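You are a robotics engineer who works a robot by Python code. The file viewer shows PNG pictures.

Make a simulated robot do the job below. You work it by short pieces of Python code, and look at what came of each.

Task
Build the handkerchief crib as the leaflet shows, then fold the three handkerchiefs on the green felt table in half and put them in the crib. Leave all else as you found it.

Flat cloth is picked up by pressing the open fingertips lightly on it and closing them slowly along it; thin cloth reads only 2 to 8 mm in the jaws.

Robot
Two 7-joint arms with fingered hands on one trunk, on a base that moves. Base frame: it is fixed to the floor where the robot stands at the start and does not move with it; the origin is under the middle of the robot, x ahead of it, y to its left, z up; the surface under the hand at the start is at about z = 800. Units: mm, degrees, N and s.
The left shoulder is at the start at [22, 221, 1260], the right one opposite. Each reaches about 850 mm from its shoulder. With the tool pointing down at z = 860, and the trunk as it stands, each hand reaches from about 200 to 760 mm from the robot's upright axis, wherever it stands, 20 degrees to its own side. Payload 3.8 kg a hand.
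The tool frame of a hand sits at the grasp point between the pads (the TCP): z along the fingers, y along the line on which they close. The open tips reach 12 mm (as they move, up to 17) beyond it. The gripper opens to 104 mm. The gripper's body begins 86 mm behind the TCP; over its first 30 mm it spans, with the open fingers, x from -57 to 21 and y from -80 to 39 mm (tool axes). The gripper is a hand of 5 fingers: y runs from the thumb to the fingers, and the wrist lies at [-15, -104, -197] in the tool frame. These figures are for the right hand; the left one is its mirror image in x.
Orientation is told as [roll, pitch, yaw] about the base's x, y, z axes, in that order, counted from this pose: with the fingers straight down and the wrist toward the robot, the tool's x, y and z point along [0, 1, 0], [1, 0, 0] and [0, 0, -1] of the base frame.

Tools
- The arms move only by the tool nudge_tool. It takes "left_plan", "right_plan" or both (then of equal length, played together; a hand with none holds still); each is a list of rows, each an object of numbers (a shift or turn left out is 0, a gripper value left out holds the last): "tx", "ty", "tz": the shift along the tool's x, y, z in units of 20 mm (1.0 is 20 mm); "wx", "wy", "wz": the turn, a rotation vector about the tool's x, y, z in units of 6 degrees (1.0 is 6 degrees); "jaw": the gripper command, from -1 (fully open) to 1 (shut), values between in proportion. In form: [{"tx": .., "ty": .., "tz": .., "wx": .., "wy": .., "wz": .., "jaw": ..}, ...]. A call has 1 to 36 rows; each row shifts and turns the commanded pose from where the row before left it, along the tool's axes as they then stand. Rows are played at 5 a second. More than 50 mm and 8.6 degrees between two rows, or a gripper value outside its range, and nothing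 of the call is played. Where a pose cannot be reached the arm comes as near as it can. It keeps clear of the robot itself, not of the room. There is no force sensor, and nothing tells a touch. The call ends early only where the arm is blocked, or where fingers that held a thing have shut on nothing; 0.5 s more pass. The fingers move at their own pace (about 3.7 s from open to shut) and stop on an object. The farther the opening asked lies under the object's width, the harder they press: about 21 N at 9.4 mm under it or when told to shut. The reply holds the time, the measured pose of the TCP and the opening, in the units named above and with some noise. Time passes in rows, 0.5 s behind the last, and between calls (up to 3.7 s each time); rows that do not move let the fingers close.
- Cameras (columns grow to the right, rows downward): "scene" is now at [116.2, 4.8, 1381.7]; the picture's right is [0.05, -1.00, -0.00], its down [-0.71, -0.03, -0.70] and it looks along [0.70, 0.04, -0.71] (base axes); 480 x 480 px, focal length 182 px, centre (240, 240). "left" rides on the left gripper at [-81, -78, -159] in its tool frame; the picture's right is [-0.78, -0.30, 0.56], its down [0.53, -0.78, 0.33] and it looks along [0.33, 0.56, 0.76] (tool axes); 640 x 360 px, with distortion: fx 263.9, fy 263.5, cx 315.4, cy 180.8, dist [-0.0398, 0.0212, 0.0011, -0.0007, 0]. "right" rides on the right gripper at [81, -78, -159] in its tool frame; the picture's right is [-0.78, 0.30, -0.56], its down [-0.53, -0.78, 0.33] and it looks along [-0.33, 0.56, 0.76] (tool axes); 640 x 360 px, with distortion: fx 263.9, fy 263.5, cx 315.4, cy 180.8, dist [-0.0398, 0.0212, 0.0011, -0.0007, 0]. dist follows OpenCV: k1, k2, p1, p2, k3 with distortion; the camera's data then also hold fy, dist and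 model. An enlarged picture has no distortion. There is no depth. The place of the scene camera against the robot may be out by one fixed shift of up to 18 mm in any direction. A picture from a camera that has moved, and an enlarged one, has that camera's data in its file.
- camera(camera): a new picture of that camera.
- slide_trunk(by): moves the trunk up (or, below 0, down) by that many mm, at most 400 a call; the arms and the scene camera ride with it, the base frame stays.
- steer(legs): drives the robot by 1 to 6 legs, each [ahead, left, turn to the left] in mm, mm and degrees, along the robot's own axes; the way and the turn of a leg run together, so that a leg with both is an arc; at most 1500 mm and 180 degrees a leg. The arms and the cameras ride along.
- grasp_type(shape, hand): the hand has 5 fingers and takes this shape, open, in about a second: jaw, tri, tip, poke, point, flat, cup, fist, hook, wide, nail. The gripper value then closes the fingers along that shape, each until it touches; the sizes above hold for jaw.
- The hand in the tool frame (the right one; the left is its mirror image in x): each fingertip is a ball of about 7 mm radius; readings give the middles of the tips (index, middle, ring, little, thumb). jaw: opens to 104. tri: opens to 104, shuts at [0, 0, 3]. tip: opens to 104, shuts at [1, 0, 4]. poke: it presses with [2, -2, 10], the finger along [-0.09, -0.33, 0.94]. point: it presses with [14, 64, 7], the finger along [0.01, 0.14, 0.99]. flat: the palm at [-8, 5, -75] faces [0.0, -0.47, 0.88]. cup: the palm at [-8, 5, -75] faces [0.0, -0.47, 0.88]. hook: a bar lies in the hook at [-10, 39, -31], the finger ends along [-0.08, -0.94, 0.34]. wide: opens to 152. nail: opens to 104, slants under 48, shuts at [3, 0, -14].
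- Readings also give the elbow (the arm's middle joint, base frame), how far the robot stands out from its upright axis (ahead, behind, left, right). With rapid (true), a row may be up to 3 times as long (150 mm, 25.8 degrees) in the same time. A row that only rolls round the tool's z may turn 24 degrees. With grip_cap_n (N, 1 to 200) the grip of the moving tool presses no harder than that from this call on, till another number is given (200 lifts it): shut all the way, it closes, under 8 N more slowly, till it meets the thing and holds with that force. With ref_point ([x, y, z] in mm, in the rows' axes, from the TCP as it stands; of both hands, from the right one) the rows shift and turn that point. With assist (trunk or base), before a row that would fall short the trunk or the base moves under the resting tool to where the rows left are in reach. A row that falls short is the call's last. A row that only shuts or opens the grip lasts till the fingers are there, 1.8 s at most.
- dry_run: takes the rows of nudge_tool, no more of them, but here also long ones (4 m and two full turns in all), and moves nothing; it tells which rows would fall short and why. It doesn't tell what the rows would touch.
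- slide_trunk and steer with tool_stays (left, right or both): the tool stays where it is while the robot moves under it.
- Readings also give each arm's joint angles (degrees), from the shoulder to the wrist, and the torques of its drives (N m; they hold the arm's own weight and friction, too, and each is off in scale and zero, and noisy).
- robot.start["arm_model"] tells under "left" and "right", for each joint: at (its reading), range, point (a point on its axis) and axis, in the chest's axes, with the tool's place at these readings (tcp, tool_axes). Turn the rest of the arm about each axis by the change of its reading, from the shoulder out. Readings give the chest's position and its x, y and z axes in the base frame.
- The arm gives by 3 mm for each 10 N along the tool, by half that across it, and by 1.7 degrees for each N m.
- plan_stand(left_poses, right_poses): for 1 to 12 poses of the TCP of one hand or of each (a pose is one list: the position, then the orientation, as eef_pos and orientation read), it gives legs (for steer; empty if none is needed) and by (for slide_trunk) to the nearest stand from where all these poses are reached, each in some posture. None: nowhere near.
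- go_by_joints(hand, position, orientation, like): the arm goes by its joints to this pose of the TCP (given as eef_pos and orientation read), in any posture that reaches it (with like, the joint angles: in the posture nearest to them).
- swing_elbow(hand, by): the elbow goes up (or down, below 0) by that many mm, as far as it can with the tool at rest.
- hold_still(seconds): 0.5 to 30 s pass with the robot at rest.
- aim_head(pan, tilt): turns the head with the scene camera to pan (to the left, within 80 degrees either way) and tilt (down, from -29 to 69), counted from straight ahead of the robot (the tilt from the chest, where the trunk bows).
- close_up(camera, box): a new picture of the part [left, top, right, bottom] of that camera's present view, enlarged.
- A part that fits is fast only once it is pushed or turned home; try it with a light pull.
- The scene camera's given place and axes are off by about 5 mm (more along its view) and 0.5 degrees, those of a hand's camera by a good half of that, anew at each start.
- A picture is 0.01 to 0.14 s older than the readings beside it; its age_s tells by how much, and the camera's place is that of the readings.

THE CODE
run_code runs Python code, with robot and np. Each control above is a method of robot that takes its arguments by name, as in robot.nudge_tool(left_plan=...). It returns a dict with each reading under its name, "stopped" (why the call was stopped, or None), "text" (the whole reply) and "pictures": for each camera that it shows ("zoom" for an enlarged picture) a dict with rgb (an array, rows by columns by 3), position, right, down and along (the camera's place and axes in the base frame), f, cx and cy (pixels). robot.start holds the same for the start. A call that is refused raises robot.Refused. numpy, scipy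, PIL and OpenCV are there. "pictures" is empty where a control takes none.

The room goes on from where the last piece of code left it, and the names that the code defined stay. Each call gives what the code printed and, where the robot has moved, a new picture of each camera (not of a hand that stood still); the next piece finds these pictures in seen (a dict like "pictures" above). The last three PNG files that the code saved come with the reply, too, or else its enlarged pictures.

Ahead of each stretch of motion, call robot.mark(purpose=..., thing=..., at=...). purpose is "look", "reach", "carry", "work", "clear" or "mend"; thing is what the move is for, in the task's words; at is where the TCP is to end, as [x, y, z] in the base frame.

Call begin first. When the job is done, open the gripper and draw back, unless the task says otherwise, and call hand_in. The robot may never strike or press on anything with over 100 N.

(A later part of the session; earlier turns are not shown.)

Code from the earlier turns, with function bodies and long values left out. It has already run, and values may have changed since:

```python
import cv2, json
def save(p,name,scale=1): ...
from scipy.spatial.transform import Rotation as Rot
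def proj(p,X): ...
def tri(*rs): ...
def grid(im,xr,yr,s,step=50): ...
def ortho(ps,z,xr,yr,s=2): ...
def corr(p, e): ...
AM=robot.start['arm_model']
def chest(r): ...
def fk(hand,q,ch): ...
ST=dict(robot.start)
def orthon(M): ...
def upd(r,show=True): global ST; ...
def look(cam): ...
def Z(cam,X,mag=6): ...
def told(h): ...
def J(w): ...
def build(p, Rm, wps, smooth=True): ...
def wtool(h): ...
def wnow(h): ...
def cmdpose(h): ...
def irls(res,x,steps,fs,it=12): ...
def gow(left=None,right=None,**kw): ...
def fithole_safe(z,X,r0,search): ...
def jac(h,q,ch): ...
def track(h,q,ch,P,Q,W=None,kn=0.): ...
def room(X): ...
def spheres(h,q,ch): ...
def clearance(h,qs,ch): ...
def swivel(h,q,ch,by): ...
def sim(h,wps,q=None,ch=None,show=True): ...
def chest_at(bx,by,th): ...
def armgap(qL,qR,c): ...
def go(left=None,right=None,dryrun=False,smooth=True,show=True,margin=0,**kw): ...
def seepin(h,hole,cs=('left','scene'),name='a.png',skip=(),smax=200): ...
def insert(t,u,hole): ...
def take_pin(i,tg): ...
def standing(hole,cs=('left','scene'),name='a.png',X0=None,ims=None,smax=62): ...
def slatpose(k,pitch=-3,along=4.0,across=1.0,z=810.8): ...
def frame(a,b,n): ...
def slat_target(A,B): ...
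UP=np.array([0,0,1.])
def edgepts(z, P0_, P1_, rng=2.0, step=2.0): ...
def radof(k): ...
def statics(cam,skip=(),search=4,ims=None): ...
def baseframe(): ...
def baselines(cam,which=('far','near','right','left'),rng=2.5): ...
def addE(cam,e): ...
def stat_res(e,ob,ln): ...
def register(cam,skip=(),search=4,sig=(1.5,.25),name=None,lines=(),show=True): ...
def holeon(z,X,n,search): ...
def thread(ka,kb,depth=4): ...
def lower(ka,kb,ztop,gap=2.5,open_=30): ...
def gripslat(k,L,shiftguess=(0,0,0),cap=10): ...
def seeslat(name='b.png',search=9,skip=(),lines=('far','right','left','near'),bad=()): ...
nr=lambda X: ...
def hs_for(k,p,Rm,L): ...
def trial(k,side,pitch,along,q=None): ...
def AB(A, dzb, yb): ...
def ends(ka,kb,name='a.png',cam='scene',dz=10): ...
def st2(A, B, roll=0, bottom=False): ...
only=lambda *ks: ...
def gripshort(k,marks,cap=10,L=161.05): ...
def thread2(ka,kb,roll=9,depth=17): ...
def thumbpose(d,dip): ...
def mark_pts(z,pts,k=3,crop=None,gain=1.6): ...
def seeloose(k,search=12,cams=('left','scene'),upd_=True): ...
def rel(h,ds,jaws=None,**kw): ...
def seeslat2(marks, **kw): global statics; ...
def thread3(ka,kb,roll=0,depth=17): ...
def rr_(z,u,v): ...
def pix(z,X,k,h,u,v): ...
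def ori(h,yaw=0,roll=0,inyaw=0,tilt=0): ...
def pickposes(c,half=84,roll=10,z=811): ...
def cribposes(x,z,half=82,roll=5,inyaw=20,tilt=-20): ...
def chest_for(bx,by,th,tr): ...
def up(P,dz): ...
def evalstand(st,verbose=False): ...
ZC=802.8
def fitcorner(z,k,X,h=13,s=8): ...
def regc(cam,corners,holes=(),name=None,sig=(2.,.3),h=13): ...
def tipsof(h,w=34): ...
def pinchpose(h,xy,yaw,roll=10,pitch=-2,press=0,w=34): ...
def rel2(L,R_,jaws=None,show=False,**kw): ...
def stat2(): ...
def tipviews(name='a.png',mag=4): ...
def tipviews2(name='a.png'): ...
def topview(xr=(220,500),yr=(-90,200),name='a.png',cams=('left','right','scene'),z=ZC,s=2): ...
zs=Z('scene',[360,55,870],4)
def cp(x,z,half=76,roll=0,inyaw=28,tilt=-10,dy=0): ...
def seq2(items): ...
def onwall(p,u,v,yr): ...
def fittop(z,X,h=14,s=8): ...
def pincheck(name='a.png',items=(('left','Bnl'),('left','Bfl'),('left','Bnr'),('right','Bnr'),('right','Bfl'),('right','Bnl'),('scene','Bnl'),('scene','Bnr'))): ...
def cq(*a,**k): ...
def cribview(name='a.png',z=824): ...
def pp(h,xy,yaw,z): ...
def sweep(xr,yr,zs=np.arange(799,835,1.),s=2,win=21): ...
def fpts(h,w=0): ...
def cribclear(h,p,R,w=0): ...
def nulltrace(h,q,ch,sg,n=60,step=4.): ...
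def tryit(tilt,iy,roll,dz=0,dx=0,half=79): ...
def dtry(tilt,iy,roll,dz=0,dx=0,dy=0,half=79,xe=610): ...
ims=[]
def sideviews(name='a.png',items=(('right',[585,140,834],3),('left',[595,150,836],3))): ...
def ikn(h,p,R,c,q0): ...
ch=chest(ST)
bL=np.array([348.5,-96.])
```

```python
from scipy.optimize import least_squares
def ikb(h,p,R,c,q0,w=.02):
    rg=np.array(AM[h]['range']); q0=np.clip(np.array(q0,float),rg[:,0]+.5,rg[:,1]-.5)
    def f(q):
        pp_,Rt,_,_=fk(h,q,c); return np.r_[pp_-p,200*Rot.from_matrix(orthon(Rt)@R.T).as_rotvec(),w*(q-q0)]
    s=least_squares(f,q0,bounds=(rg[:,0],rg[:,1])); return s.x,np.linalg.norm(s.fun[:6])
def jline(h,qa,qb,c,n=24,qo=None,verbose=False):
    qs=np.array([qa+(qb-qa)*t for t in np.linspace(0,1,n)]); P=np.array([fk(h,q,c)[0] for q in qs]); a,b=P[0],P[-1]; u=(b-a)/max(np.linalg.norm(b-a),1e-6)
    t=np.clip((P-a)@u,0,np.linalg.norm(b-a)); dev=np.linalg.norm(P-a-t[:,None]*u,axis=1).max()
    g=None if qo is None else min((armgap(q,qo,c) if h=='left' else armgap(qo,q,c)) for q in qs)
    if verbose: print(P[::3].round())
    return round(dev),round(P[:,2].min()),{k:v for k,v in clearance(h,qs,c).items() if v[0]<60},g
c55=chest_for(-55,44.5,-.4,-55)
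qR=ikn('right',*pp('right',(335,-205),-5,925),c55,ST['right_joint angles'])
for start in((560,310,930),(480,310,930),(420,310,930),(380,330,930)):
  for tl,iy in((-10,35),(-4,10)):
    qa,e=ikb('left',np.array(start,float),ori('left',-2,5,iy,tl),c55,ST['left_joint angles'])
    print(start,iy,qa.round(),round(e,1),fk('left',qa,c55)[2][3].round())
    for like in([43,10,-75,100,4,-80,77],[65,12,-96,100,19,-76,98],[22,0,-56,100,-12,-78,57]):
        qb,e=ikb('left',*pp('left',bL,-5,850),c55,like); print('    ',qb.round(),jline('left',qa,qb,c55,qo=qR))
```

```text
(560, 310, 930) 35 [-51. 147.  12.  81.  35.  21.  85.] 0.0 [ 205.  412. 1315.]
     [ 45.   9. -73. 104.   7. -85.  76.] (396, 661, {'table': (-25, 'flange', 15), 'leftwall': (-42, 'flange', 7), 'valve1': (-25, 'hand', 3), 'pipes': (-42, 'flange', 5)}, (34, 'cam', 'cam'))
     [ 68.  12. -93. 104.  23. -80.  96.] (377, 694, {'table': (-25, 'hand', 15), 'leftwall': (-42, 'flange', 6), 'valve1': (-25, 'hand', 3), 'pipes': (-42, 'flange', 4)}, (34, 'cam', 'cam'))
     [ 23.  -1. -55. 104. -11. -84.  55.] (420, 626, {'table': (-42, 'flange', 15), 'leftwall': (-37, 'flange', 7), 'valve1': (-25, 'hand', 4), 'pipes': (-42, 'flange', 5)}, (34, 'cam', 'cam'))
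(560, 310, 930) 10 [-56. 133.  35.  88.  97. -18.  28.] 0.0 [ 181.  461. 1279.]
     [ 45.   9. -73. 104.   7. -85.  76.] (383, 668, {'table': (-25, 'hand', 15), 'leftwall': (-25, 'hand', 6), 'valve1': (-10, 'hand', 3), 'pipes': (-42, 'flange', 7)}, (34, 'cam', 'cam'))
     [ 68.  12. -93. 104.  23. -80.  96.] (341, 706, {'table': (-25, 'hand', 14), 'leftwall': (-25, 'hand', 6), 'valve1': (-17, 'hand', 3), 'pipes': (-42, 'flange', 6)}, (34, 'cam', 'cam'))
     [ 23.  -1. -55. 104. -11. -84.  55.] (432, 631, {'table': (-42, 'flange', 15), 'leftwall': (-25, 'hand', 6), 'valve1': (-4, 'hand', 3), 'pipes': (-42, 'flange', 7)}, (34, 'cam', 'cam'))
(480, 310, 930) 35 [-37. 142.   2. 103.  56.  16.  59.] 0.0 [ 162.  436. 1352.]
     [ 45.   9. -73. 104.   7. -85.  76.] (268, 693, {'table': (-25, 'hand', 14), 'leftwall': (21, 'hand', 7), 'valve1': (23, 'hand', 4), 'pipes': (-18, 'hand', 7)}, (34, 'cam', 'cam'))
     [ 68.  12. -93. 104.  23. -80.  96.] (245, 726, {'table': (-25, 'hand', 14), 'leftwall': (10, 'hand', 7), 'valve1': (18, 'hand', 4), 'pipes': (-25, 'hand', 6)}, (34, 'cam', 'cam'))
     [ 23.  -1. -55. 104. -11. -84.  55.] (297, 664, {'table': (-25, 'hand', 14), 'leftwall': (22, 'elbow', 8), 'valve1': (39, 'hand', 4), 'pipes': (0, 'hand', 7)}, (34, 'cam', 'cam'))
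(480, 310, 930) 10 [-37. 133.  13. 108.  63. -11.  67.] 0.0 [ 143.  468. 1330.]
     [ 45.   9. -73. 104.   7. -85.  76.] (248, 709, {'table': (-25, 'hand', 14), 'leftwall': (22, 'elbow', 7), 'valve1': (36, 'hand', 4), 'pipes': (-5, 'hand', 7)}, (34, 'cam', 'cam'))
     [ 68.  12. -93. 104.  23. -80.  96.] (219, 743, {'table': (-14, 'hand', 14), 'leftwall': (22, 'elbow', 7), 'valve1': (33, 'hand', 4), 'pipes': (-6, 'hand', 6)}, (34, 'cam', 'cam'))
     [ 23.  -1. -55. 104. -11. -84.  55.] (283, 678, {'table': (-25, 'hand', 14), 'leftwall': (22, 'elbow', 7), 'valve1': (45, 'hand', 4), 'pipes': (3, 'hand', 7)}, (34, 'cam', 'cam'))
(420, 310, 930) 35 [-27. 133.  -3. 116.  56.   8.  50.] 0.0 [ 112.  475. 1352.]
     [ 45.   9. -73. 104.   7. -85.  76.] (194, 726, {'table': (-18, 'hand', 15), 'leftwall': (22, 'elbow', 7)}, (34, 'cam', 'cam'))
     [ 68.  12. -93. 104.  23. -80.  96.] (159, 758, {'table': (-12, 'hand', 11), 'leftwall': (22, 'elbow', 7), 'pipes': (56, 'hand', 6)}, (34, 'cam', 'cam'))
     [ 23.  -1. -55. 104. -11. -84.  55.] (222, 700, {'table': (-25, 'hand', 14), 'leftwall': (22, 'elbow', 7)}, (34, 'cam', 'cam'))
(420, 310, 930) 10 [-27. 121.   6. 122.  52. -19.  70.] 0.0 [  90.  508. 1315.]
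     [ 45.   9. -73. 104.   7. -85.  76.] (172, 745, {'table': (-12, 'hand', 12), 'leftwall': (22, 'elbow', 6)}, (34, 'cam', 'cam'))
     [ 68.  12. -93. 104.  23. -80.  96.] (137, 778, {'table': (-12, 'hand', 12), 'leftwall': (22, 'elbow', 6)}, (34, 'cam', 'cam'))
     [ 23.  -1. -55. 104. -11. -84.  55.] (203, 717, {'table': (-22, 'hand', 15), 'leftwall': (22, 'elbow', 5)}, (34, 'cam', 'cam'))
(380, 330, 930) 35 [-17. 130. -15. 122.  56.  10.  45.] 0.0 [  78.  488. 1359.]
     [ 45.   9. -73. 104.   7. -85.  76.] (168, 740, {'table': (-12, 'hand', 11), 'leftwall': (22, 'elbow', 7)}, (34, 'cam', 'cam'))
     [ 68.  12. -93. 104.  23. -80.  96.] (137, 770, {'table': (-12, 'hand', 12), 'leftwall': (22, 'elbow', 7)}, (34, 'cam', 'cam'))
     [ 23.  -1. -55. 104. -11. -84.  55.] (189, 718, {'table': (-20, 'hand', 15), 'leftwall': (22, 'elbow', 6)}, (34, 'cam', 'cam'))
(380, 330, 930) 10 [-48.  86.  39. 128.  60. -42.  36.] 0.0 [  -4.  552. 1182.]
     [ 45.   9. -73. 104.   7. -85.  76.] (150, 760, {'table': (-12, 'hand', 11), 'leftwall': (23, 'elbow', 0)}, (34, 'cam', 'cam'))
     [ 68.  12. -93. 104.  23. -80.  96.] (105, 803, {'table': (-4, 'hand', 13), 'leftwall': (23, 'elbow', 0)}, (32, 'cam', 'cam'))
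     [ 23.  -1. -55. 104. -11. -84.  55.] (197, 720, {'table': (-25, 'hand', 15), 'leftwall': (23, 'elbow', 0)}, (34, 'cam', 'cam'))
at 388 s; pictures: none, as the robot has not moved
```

```python
stat2(); ch=chest(ST)
pL,RL=wnow('left'); pR,RR=wnow('right')
WL=[(pL,None,2,J(20)),(pL+[0,0,8],None,1),(pL+[-3,0,26],None,1),(pL+[-12,0,55],None,1),(pL+[-40,0,78],None,2),(np.array([470,318,932.]),ori('left',-2,4,20,-7),3),(np.array([385,325,925.]),ori('left',-5,10,0,-1.4),4,J(25))]
WR=[(pR,None,2),(pR+[-2,0,14],None,1),(pR+[-8,0,36],None,1),(pR+[-20,0,56],None,1),(pR+[-50,-10,68],None,2),(np.array([470,70,932.]),ori('right',-2,4,20,-7),3),(np.array([410,-40,930.]),ori('right',-5,8,8,-4),4,J(25))]
gow(left=WL,right=WR,dryrun=True)
qa,e=ikb('left',np.array([385,325,925.]),ori('left',-5,10,0,-1.4),ch,[-27,121,6,122,52,-19,70]); print(qa.round(),e)
for sg in(1,-1):
    for q in nulltrace('left',qa,ch,sg,48,5.)[3::4]: print('   ',sg,q.round(0),fk('left',q,ch)[2][3].round(0))
```

```text
left [606.5 309.7 849.7] [ 10.7 -10.3 -37.8] yield [ 0.1 -0.5 -0.8] w 0.0 [[-6.1, 4.6, 5.1], [11.0, 3.8, 6.5], [27.5, 0.0, 1.0], [41.9, 1.6, -12.1], [1.3, -2.4, 4.3]]
right [600.9 154.4 862.3] [-10.6 -10.5  33.6] yield [ 0.4 -0.9  0.3] w 19.5 [[6.3, 16.8, 3.2], [-11.6, 17.3, 4.2], [-27.6, 18.6, 0.0], [-41.5, 18.9, -12.3], [-0.3, -17.8, 3.0]]
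left rows 15 {}
right rows 15 {'cupboard': (25, 'elbow', 9)}
every row is in reach
left fingertips at the last pose, as now bent (base frame): [[384.0, 317.0, 921.0], [386.0, 333.0, 917.0], [383.0, 351.0, 919.0], [386.0, 367.0, 929.0], [378.0, 324.0, 920.0]]
right fingertips at the last pose, as now bent (base frame): [[428.0, -32.0, 927.0], [429.0, -49.0, 925.0], [431.0, -65.0, 927.0], [432.0, -81.0, 937.0], [393.0, -40.0, 925.0]]
[ -2. 130. -13. 131.  62. -13.  74.] 0.008225382564408272
    1 [  2. 120. -14. 131.  69. -21.  61.] [  40.  521. 1291.]
    1 [  9. 108. -16. 131.  70. -32.  53.] [  23.  545. 1239.]
    1 [ 22. 100. -26. 131.  69. -39.  48.] [  13.  555. 1199.]
    1 [ 36.  97. -39. 131.  69. -43.  46.] [   9.  558. 1180.]
    1 [ 51.  95. -52. 131.  68. -44.  45.] [   7.  559. 1170.]
    1 [ 65.  95. -66. 131.  68. -46.  44.] [   6.  559. 1163.]
    1 [ 79.  94. -80. 131.  68. -47.  44.] [   5.  559. 1157.]
    1 [ 94.  94. -94. 131.  68. -47.  43.] [   5.  559. 1152.]
    1 [ 108.   94. -108.  131.   67.  -48.   43.] [   4.  559. 1146.]
    1 [ 122.   95. -122.  131.   67.  -49.   42.] [   3.  559. 1140.]
    1 [ 137.   96. -136.  131.   67.  -51.   42.] [   2.  558. 1131.]
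    1 [ 151.   98. -149.  131.   66.  -53.   40.] [   1.  557. 1117.]
    -1 [ -4. 135. -14. 131.  51.  -9.  89.] [  67.  476. 1346.]
    -1 [ -5. 138. -14. 131.  38.  -7. 104.] [  72.  465. 1355.]
    -1 [ -6. 140. -14. 131.  24.  -6. 118.] [  76.  458. 1361.]
    -1 [ -7. 142. -15. 131.  11.  -5. 133.] [  79.  451. 1365.]
    -1 [ -7. 143. -15. 131.  -3.  -5. 147.] [  82.  446. 1369.]
    -1 [ -8. 145. -15. 131. -17.  -6. 162.] [  85.  440. 1373.]
    -1 [ -8. 146. -15. 131. -30.  -6. 176.] [  88.  433. 1377.]
    -1 [ -9. 149. -16. 131. -43.  -7. 191.] [  93.  424. 1382.]
    -1 [-10. 152. -16. 131. -56. -10. 206.] [ 100.  408. 1389.]
    -1 [-12. 159. -18. 131. -66. -16. 220.] [ 115.  376. 1398.]
    -1 [-16. 171. -21. 131. -70. -26. 231.] [ 138.  323. 1404.]
    -1 [-22. 183. -25. 131. -70. -38. 239.] [ 162.  262. 1396.]
at 388 s; pictures: scene
```

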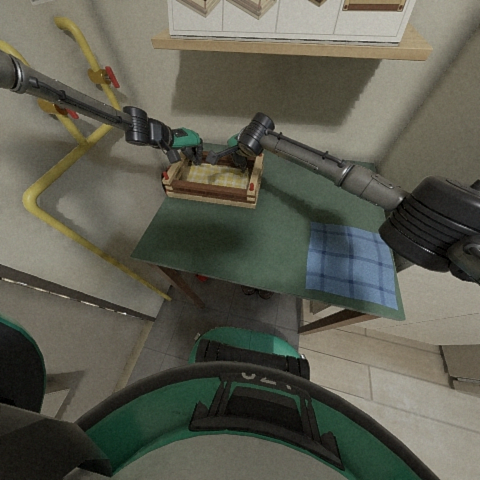

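```python
robot.mark(purpose='clear',thing='yellow handkerchief',at=[603,309,920])
rel2([(0,0,0),(0,0,0),(0,0,4),(-2,0,9)],None,jaws=[J(20),None,None,None])
r=upd(robot.slide_trunk(by=55)); print(r['stopped']); stat2(); print(chest(ST)[0],ST['trunk travel left (down, up)'])
cribview('b.png',z=832); pincheck('a.png')
```

```text
t 391.7 stopped None
left [600.9, 307.7, 916.9] [10.3, -10.6, -38.0] w 19.1 q [-61.4, 146.7, 21.9, 75.9, 36.6, 10.4, 74.1] elb [218.9, 416.1, 1291.2]
right [602.6, 155.2, 915.3] [-10.8, -10.4, 33.8] w 19.5 q [60.5, -7.5, -50.3, 52.9, 16.8, -53.0, 12.5] elb [225.0, -117.1, 1069.8]
None
left [604.9 309.8 917.2] [ 10.3 -10.5 -37.8] yield [ 1.  -0.6 -1.1] w 19.1 [[-5.4, 17.8, 4.0], [11.0, 17.1, 4.0], [26.9, 17.9, 1.3], [42.1, 20.4, -12.3], [-0.1, -17.8, 3.2]]
right [601.2 154.6 915.7] [-10.6 -10.7  33.7] yield [ 0.7 -0.7 -1.3] w 19.5 [[6.3, 16.8, 3.2], [-11.6, 17.3, 4.2], [-27.6, 18.6, 0.0], [-41.5, 18.9, -12.3], [-0.3, -17.8, 3.0]]
[ -61.6   45.2 1216.5] [-288.0, 169.0]
at 392 s; pictures: scene, right, left, b.png, a.png
```

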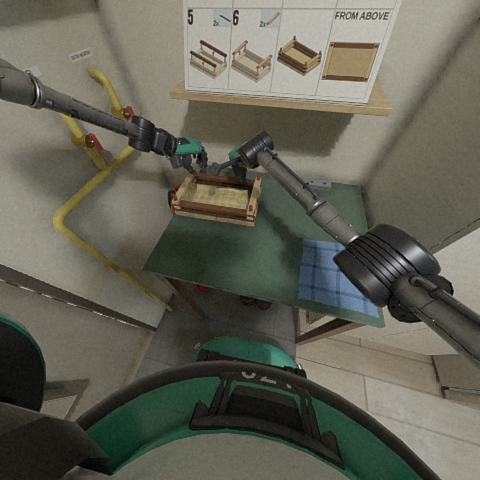

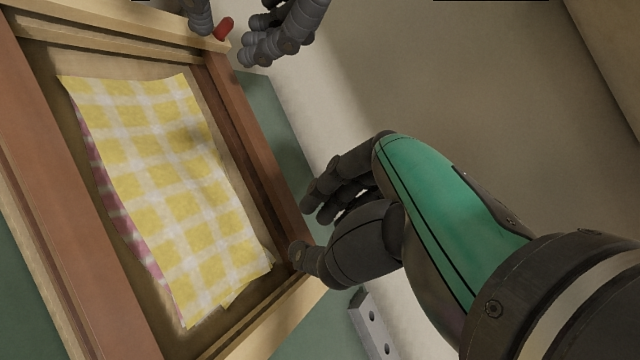

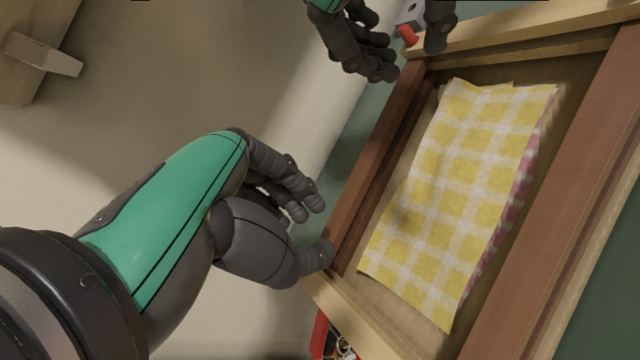

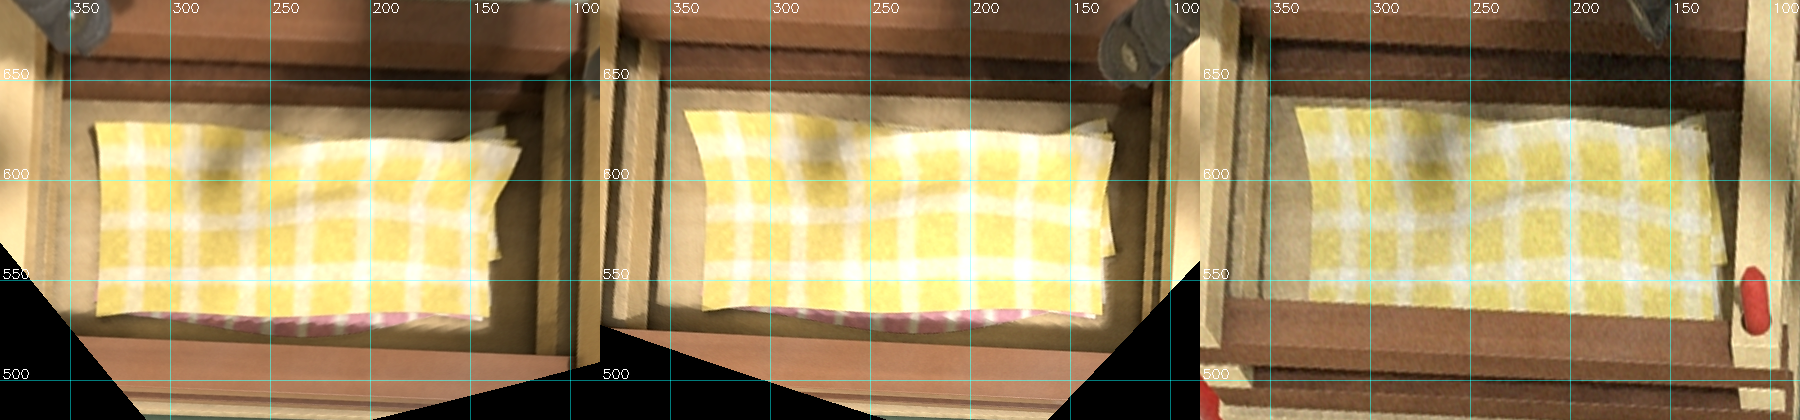

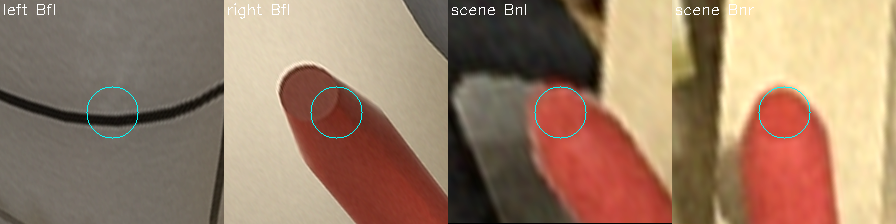

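```python
vl=look('left'); vr=look('right')
for nm,a,b in(('farL',(629,338),(635,343)),('farR',(617,125),(619,128)),('nearL',(532,336),(535,334))):
    ua=proj(vl,np.r_[a,832.]); ub=proj(vr,np.r_[b,832.]); print(nm,tri([(vl,ua),(vr,ub)]) if True else '')
zs=Z('scene',[340,-175,ZC],3); save(np.clip(grid(ortho([zs],ZC,(200,490),(-320,-30),3),(200,490),(-320,-30),3,50)*1.4,0,255).astype(np.uint8),'a.png',1)
```

```text
Traceback (most recent call last):
  File "code217", line 3, in <module>
    ua=proj(vl,np.r_[a,832.]); ub=proj(vr,np.r_[b,832.]); print(nm,tri([(vl,ua),(vr,ub)]) if True else '')
                                                                   ~~~^^^^^^^^^^^^^^^^^^^
  File "code3", line 26, in tri
    M=np.eye(3)-np.outer(d,d); A+=M; b+=M@o
                ~~~~~~~~^^^^^
ValueError: setting an array element with a sequence. The requested array has an inhomogeneous shape after 1 dimensions. The detected shape was (2,) + inhomogeneous part.
at 392 s; pictures: none, as the robot has not moved
```

```python
WL=[(np.array([540,308,925.]),ori('left',-2,0,30,-9),3),(np.array([420,300,925.]),ori('left',-4,8,10,-4),4),(np.array([350,200,915.]),ori('left',-5,10,0,-1.4),4,J(25)),(np.array([345,-60,880.]),None,8),(np.array([347,-96,835.]),None,3)]
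WR=[(np.array([540,150,925.]),ori('right',-2,0,30,-9),3),(np.array([420,90,925.]),ori('right',-4,8,10,-4),4),(np.array([350,-30,925.]),ori('right',-5,10,0,-2.3),4,J(25)),(np.array([335,-205,930.]),None,6)]
gow(left=WL,right=WR,dryrun=True)
```

```text
left rows 23 {'leftwall': (51, 'elbow', 9)}
right rows 18 {'cupboard': (28, 'hand', 17)}
left hand would fall short: row 16, 17, 18, 19, 20, 21, 22, 23 (row 16: joint 1, 2 at its end (1 is at the shoulder); short by 28.0 mm and 0.0 degrees; the last pose is in reach with the trunk moved by 50.0 mm; with assist the robot looks for a place from which the rows are in reach)
left fingertips at the last pose, as now bent (base frame): [[359.0, -105.0, 831.0], [361.0, -88.0, 828.0], [363.0, -72.0, 829.0], [366.0, -56.0, 839.0], [325.0, -96.0, 830.0]]
right fingertips at the last pose, as now bent (base frame): [[353.0, -199.0, 930.0], [352.0, -216.0, 927.0], [351.0, -232.0, 929.0], [350
at 392 s; pictures: scene
```

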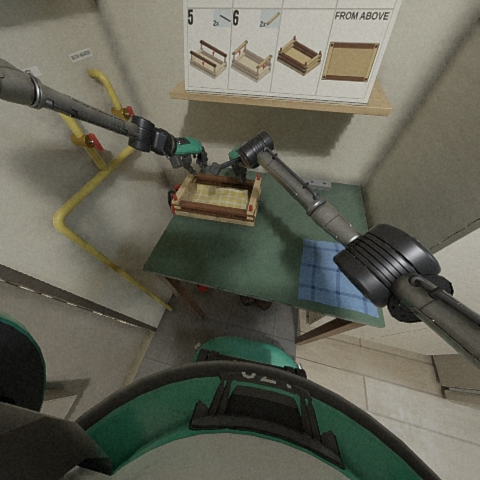

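```python
def dl(h,W):
    p,Rm=wnow(h); rows,P,Q=build(p,Rm,W); return len(rows),robot.dry_run(**{h+'_plan':rows[:36]})['text'].split('\n')[0][:150]
for mid in((370,340,880),(350,330,860),(330,300,870),(370,360,850),(320,360,880)):
    WL=[(np.array([540,308,925.]),ori('left',-2,0,30,-9),3),(np.array([440,315,922.]),ori('left',-4,8,10,-4),4),(np.array(mid,float),ori('left',-5,10,0,-1.4),4,J(25)),(np.array([345,-60,860.]),None,12),(np.array([347,-96,835.]),None,3)]
    print(mid,dl('left',WL))
c=chest(ST)
for mid in((385,325,915),(380,330,890),(360,300,890),(360,260,890),(340,240,890)):
    qa,e=ikb('left',np.array(mid,float),ori('left',-5,10,0,-1.4),c,[-27,121,6,122,52,-19,70],w=.005); print(mid,qa.round(),round(e,1),fk('left',qa,c)[2][3].round())
    for sg in(1,):
        for q in nulltrace('left',qa,c,sg,40,5.)[3::6]: print('   ',sg,q.round(0),fk('left',q,c)[2][3].round(0))
```

```text
(370, 340, 880) (27, 'left hand would fall short: row 19, 20, 21, 22, 23, 24, 25, 26, 27 (row 19: joint 1, 2 at its end (1 is at the shoulder); short by 16.0 mm and 0.0 deg')
(350, 330, 860) (27, 'left hand would fall short: row 19, 20, 21, 22, 23, 24, 25, 26, 27 (row 19: joint 1, 2 at its end (1 is at the shoulder); short by 26.0 mm and 0.0 deg')
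(330, 300, 870) (27, 'left hand would fall short: row 18, 19, 20, 21, 22, 23, 24, 25, 26, 27 (row 18: joint 1, 2 at its end (1 is at the shoulder); short by 3.0 mm and 0.0 ')
(370, 360, 850) (27, 'left hand would fall short: row 19, 20, 21, 22, 23, 24, 25, 26, 27 (row 19: joint 1, 2 at its end (1 is at the shoulder); short by 20.0 mm and 0.0 deg')
(320, 360, 880) (27, 'left hand would fall short: row 26, 27 (row 26: the arm would meet the other arm; short by 15.0 mm and 0.0 degrees; the last pose is in reach with the')
(385, 325, 915) [-25. 112.   0. 125.  48. -23.  74.] 0.0 [  60.  536. 1295.]
    1 [-27. 102.   6. 125.  54. -30.  61.] [  40.  551. 1253.]
    1 [-43.  94.  26. 125.  56. -36.  53.] [  24.  556. 1217.]
    1 [-64.  92.  48. 125.  56. -37.  51.] [  21.  557. 1208.]
    1 [-85.  92.  69. 125.  56. -38.  50.] [  19.  557. 1203.]
    1 [-106.   92.   90.  125.   56.  -38.   50.] [  18.  557. 1200.]
    1 [-127.   92.  112.  125.   56.  -39.   49.] [  17.  557. 1197.]
    1 [-148.   92.  133.  125.   56.  -40.   48.] [  15.  557. 1193.]
(380, 330, 890) [-31. 108.   3. 123.  43. -23.  74.] 0.0 [  57.  543. 1271.]
    1 [-35.  99.  12. 123.  49. -29.  61.] [  37.  553. 1235.]
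    1 [-54.  94.  33. 123.  51. -33.  55.] [  25.  556. 1211.]
    1 [-75.  93.  54. 123.  52. -34.  53.] [  21.  556. 1204.]
    1 [-96.  92.  76. 123.  52. -35.  52.] [  19.  556. 1199.]
    1 [-117.   92.   97.  123.   52.  -35.   51.] [  18.  556. 1196.]
    1 [-138.   92.  118.  123.   52.  -36.   51.] [  16.  556. 1192.]
    1 [-159.   93.  140.  123.   52.  -37.   49.] [  13.  556. 1186.]
(360, 300, 890) [-34. 105.   7. 129.  36. -30.  79.] 0.0 [  53.  547. 1258.]
    1 [-42.  98.  18. 129.  41. -34.  69.] [  36.  554. 1227.]
    1 [-62.  94.  39. 129.  43. -36.  64.] [  26.  556. 1208.]
    1 [-83.  93.  60. 129.  43. -37.  62.] [  22.  556. 1201.]
    1 [-104.   93.   82.  129.   43.  -38.   61.] [  20.  556. 1197.]
    1 [-125.   93.  103.  129.   44.  -39.   60.] [  18.  556. 1192.]
    1 [-146.   93.  125.  129.   44.  -39.   59.] [  16.  556. 1187.]
    1 [-166.   94.  146.  129.   44.  -41.   57.] [  12.  556. 1179.]
(360, 260, 890) [-46. 112.  19. 131.  30. -34.  93.] 0.0 [  91.  532. 1268.]
    1 [-56. 106.  31. 131.  34. -37.  83.] [  74.  543. 1238.]
    1 [-75. 101.  52. 131.  36. -41.  75.] [  60.  548. 1210.]
    1 [-95.  99.  73. 131.  37. -43.  71.] [  51.  550. 1193.]
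    1 [-116.   98.   94.  131.   38.  -45.   68.] [  44.  550. 1179.]
    1 [-136.   99.  116.  131.   38.  -46.   65.] [  37.  550. 1165.]
    1 [-157.  102.  137.  131.   39.  -49.   60.] [  28.  547. 1144.]
    1 [-175.  110.  157.  131.   39.  -54.   52.] [  11.  537. 1105.]
(340, 240, 890) [-48. 113.  21. 136.  25. -38.  98.] 0.0 [  96.  530. 1266.]
    1 [-58. 106.  32. 136.  29. -41.  88.] [  78.  542. 1235.]
    1 [-78. 101.  53. 136.  31. -45.  81.] [  62.  547. 1207.]
    1 [-98.  99.  74. 136.  32. -46.  76.] [  53.  549. 1189.]
    1 [-119.   99.   96.  136.   33.  -48.   73.] [  45.  549. 1175.]
    1 [-139.  100.  117.  136.   34.  -50.   69.] [  37.  549. 1159.]
    1 [-160.  103.  138.  136.   34.  -52.   64.] [  26.  546. 1137.]
    1 [-177.  112.  158.  136.   34.  -58.   55.] [   5.  533. 1094.]
at 392 s; pictures: scene
```

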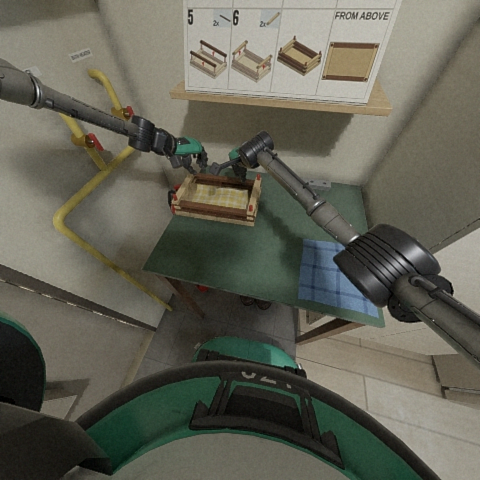

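```python
for nm,a,b in(('farL',(629,338),(635,343)),('farR',(617,125),(619,128)),('nearL',(532,336),(535,334))):
    o1,o2=vl['position'],vr['position']; d1=np.r_[a,832.]-o1; d2=np.r_[b,832.]-o2
    print(nm,tri((o1,d1/np.linalg.norm(d1)),(o2,d2/np.linalg.norm(d2))))
zs=Z('scene',[340,-175,ZC],3); save(np.clip(grid(ortho([zs],ZC,(200,490),(-320,-30),3),(200,490),(-320,-30),3,50)*1.4,0,255).astype(np.uint8),'a.png',1)
def dd(WL,WR):
    pl={}
    for h,W in(('left',WL),('right',WR)):
        p,Rm=wnow(h); pl[h+'_plan']=build(p,Rm,W)[0]
    n=max(map(len,pl.values()))
    for k in pl: pl[k]+=[{'tx':0.}]*(n-len(pl[k]))
    return n,robot.dry_run(**pl)['text'].split('\n')[0][:170]
WR=[(np.array([540,150,925.]),ori('right',-2,0,30,-9),3),(np.array([430,110,925.]),ori('right',-4,8,10,-4),4),(np.array([350,20,925.]),ori('right',-5,10,0,-2.3),4,J(25)),(np.array([337,-203,935.]),None,9)]
for mid in((320,360,880),(325,340,900),(310,320,900),(330,330,915),(300,300,910)):
    WL=[(np.array([540,308,925.]),ori('left',-2,0,30,-9),3),(np.array([440,315,922.]),ori('left',-4,8,10,-4),4),(np.array(mid,float),ori('left',-5,10,0,-1.4),5,J(25)),(np.array([343,-60,860.]),None,13),(np.array([347,-96,835.]),None,3)]
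    print(mid,dd(WL,WR))
```

```text
farL (array([625.36, 336.27, 839.9 ]), array([2.17, 2.17]))
farR (array([612.3 , 130.32, 839.39]), array([0.72, 0.72]))
nearL (array([535.3 , 337.19, 827.07]), array([1.46, 1.46]))
(320, 360, 880) (29, 'every row is in reach')
(325, 340, 900) (29, 'every row is in reach')
(310, 320, 900) (29, 'every row is in reach')
(330, 330, 915) (29, 'every row is in reach')
(300, 300, 910) (29, 'every row is in reach')
at 392 s; pictures: scene, a.png
```

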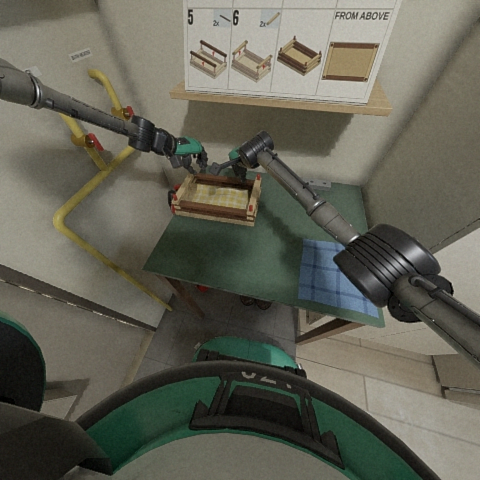

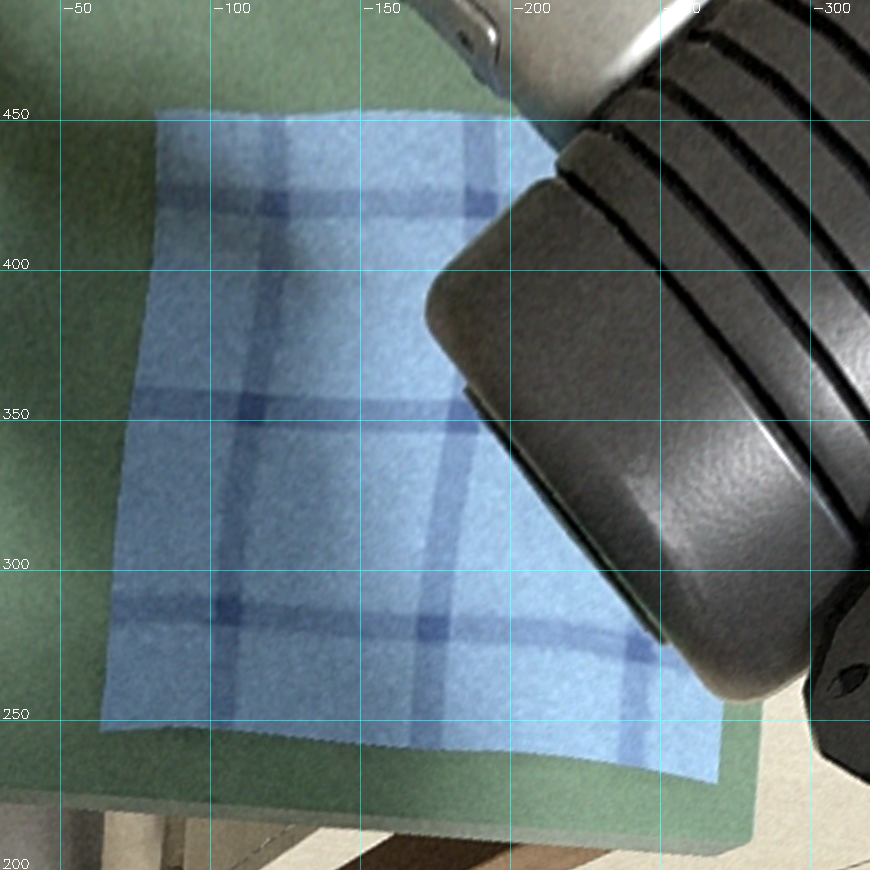

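```python
bL=np.array([349.6,-98.])
WL=[(np.array([540,308,925.]),ori('left',-2,0,30,-9),3),(np.array([440,315,922.]),ori('left',-4,8,10,-4),4),(np.array([322,332,903.]),ori('left',-5,10,0,-1.4),5,J(26)),(np.array([344,-55,862.]),None,13),(np.r_[bL,828.],None,3)]
robot.mark(purpose='reach',thing='blue handkerchief',at=[349.6,-98,828])
gow(left=WL,right=WR,margin=0)
stat2(); topview((200,490),(-320,-30),'b.png')
```

```text
left rows 29 {'leftwall': (20, 'elbow', 13)}
right rows 21 {'cupboard': (30, 'hand', 20)}
t 398.4 stopped None
left [345.6, -100.1, 826.1] [-9.7, -1.7, -5.4] w 24.6 q [29.4, 3.4, -64.4, 98.6, -5.7, -79.9, 65.4] elb [113.9, 256.0, 953.1]
right [336.9, -202.4, 938.0] [9.5, -1.9, -4.8] w 24.2 q [-15.3, 72.2, 4.6, 140.2, 40.4, -62.5, 59.3] elb [-27.1, -454.9, 1121.0]
left [349.5 -98.2 826.8] [-9.6 -1.6 -5.2] yield [-0.3 -0.8  0. ] w 24.6 [[-5.6, 19.6, 3.4], [10.6, 19.6, 3.7], [26.8, 20.4, 0.7], [41.8, 22.9, -11.4], [-0.8, -20.8, 3.3]]
right [ 335.6 -201.5  938.3] [ 9.8 -2.1 -4.9] yield [-0.2 -0.4  0.3] w 24.2 [[6.6, 19.8, 4.3], [-11.3, 20.0, 3.8], [-27.4, 19.8, 0.1], [-42.1, 22.4, -12.3], [0.2, -20.4, 2.8]]
at 398 s; pictures: scene, right, left, b.png
```

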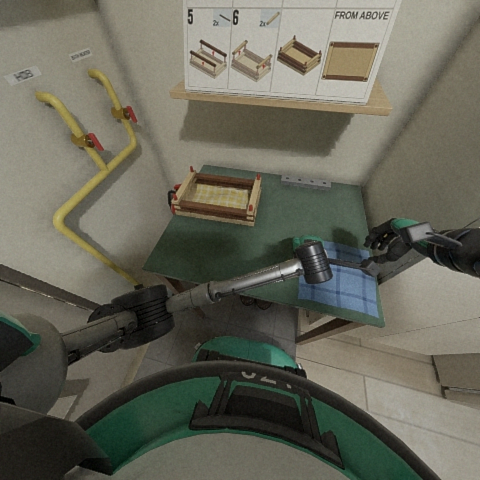

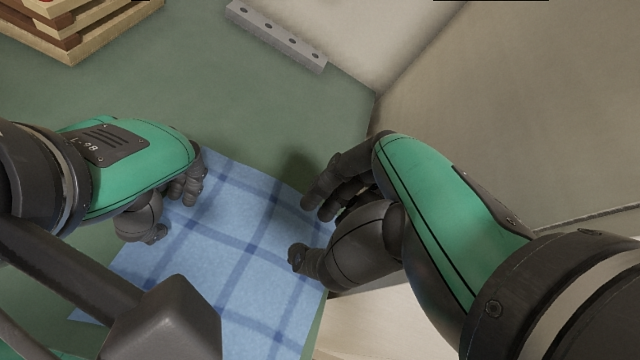

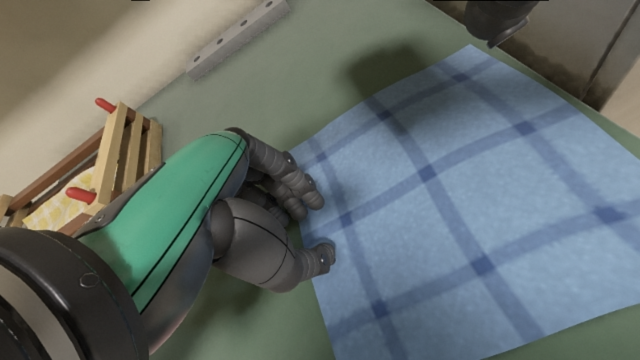

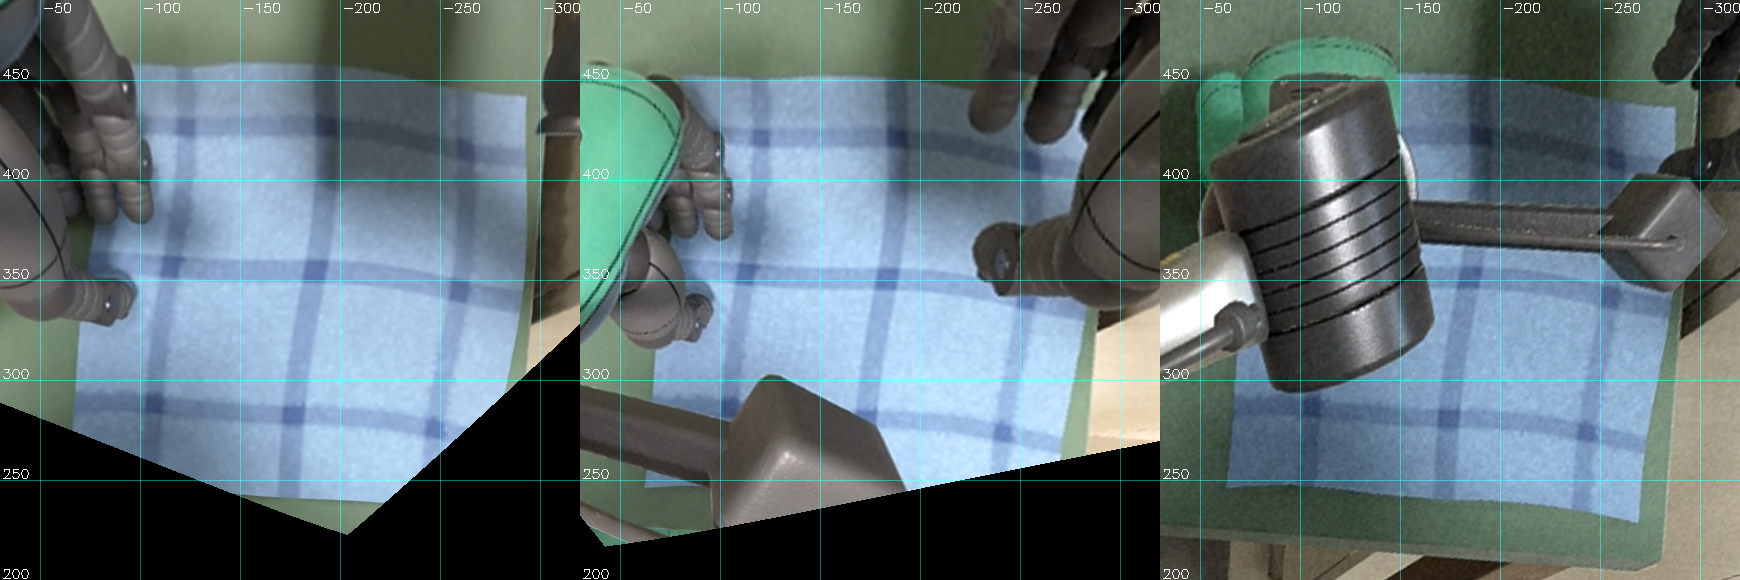

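```python
def crossing(v,xy,h=16,s=4):
    xr=(xy[0]-h,xy[0]+h); yr=(xy[1]-h,xy[1]+h); im=ortho([v],ZC,xr,yr,s).astype(np.float32)
    g=im[...,0]/(im[...,2]+1); g=cv2.blur(g,(11*s,11*s)); m=7*s; gg=g[m:-m,m:-m]; i,j=np.unravel_index(gg.argmin(),gg.shape)
    return np.array([xr[1]-(i+m+.5)/s,yr[1]-(j+m+.5)/s,ZC])
guess={'a1':(422,-121),'a2':(422,-190),'b1':(354,-114),'b2':(351,-184),'c1':(287,-106),'c2':(281,-174),'c3':(275,-243),'b3':(344,-255),'a3':(412,-258)}
zs2=Z('scene',[340,-175,ZC],3)
REF={k:crossing(zs,guess[k]) for k in('a1','b1','c1','c2')}
REF.update({k:crossing(zs2,guess[k]) for k in('a2','b2','c3','b3','a3')})
print({k:v[:2].round(1) for k,v in REF.items()})
print({k:(crossing(zs2,guess[k])-REF[k])[:2].round(1) for k in('c1','c2')})
def regx(cam,keys):
    v=look(cam); ob=[(k,proj(v,crossing(v,REF[k][:2]+([2,-2] if cam=='left' else 0))),REF[k]) for k in keys]
    def f(e):
        q=corr(v,e); return np.concatenate([(proj(q,X)-uv)*np.linalg.norm(X-q['position'])/v['f']/.5 for k,uv,X in ob]+[e[:3]/2.5,e[3:]/.3])
    e,rr=irls(f,np.zeros(6),[.05]*3+[.01]*3,30); e,rr=irls(f,e,[.05]*3+[.01]*3,3)
    print(cam,e.round(2),{o[0]:round(float(np.linalg.norm(rr[2*i:2*i+2])*.5),1) for i,o in enumerate(ob)}); return e
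eL=regx('left',['a1','a2','a3','b1','b2','b3','c1','c2','c3']); eR=regx('right',['a1','a2','b1','b2','c3'])
```

```text
{'a1': array([ 421.1, -121.9]), 'b1': array([ 353.1, -114.1]), 'c1': array([ 286.4, -106.1]), 'c2': array([ 280.4, -174.4]), 'a2': array([ 422.6, -190.1]), 'b2': array([ 351.1, -184.9]), 'c3': array([ 273.6, -243.4]), 'b3': array([ 340.9, -255.4]), 'a3': array([ 409.6, -258.6])}
{'c1': array([-0.5, -0.8]), 'c2': array([0., 0.])}
left [-0.94  1.25 -3.28  0.23  0.1   0.  ] {'a1': 0.3, 'a2': 0.7, 'a3': 0.4, 'b1': 0.5, 'b2': 0.1, 'b3': 0.6, 'c1': 0.3, 'c2': 0.0, 'c3': 25.6}
right [-0.52 -0.25  1.54 -0.16 -0.1   0.05] {'a1': 0.4, 'a2': 0.9, 'b1': 0.5, 'b2': 0.3, 'c3': 0.2}
at 398 s; pictures: 4230_zoom.png
```

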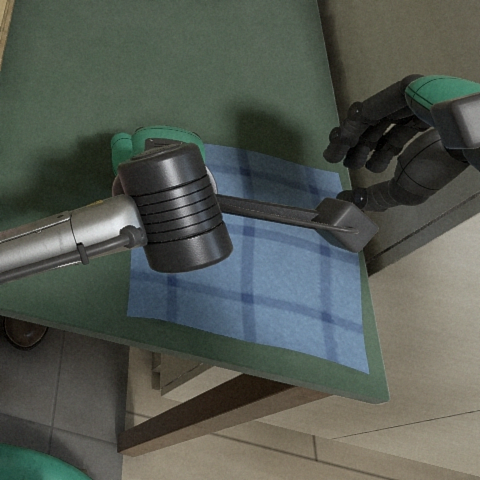

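```python
addE('left',eL); addE('right',eR); p,_=wnow('left'); print(p)
d=np.array([350.3,-98,811.2])-p+(told('left')[0]-cmdpose('left')[0])*[0,0,1]; print(d)
robot.mark(purpose='reach',thing='blue handkerchief',at=[350,-98,812])
rel2([(d[0],d[1],d[2]*.5),(0,0,d[2]*.3),(0,0,d[2]*.2)],None)
stat2()
def tipv(h,name='a.png',mags=(5,3)):
    o='right' if h=='left' else 'left'; ims=[]
    for cam,m in zip((o,h),mags):
        look(cam); z=Z(cam,wtool(h)[0]-UP*5,m); ims.append(cv2.resize(np.clip(z['rgb']*1.5,0,255).astype(np.uint8),(800,450)))
    save(np.hstack(ims),name,1)
tipv('left')
```

```text
[348.24 -96.24 823.51]
[  2.06  -1.76 -12.3 ]
left [350.8 -98.  812.6] [-9.4 -1.7 -5.2] yield [ 0.2 -0.8  1.5] w 25.0 [[-5.6, 19.6, 3.4], [10.6, 19.6, 3.7], [26.8, 20.4, 0.7], [41.8, 22.9, -11.4], [-0.8, -20.8, 3.3]]
right [ 335.2 -202.2  940.1] [ 9.7 -2.2 -4.8] yield [-0.4 -0.3  0.3] w 24.2 [[6.6, 19.8, 4.3], [-11.3, 20.0, 3.8], [-27.4, 19.8, 0.1], [-42.1, 22.4, -12.3], [0.2, -20.4, 2.8]]
at 399 s; pictures: scene, left, a.png
```

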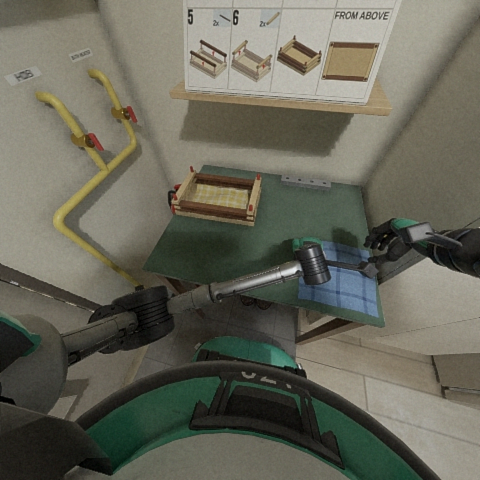

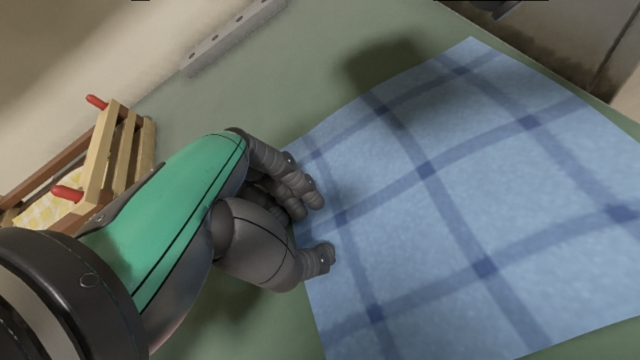

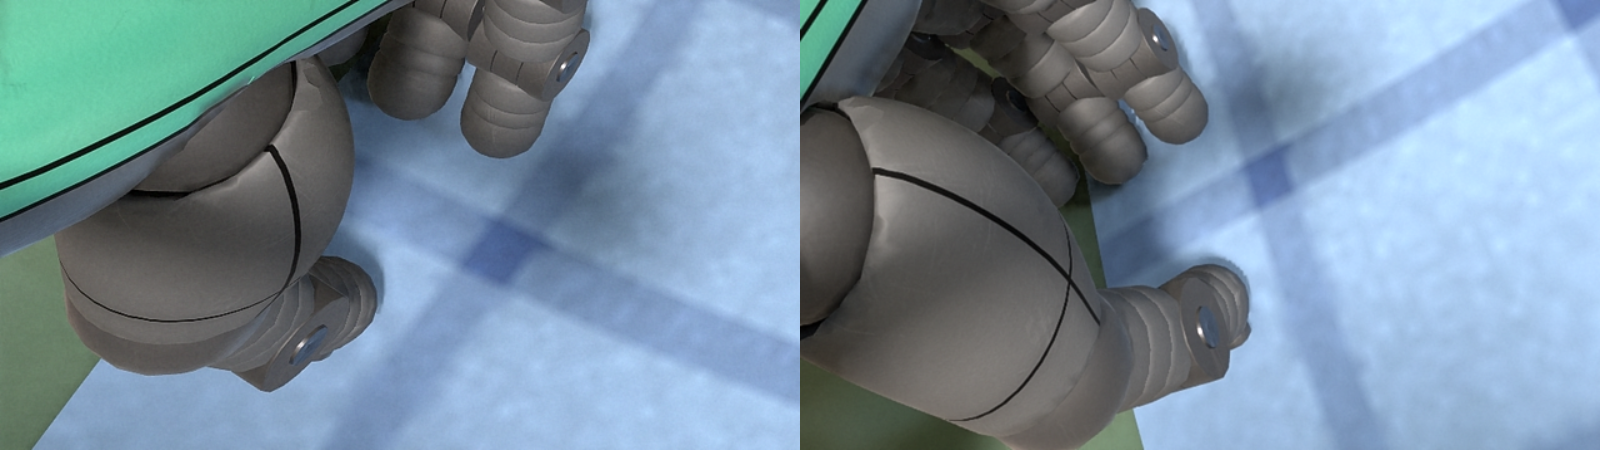

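```python
u=np.array([-.996,.087,0])
rel2([u*2.2+[0,0,-.4],u*2.3,u*2.3,u*2.3,u*2.2,u*1.2,(0,0,0),(0,0,0)],None,jaws=[J(20.5),J(16),J(11.5),J(7),1,None,None,None],grip_cap_n=10)
stat2(); tipv('left'); topview((200,490),(-320,-30),'b.png',cams=('left','right'))
```

```text
left [338.  -96.6 811.9] [-9.3 -1.6 -5.3] yield [ 0.3 -0.1  1. ] w 10.9 [[-5.4, 8.3, 1.7], [11.1, 10.0, 2.3], [26.9, 8.4, 0.1], [43.1, 10.9, -11.4], [-0.8, -3.9, -0.9]]
right [ 335.3 -202.2  940.1] [ 9.7 -2.2 -4.8] yield [-0.4 -0.3  0.3] w 24.2 [[6.6, 19.8, 4.3], [-11.3, 20.0, 3.8], [-27.4, 19.8, 0.1], [-42.1, 22.4, -12.3], [0.2, -20.4, 2.8]]
at 402 s; pictures: scene, left, a.png, b.png
```

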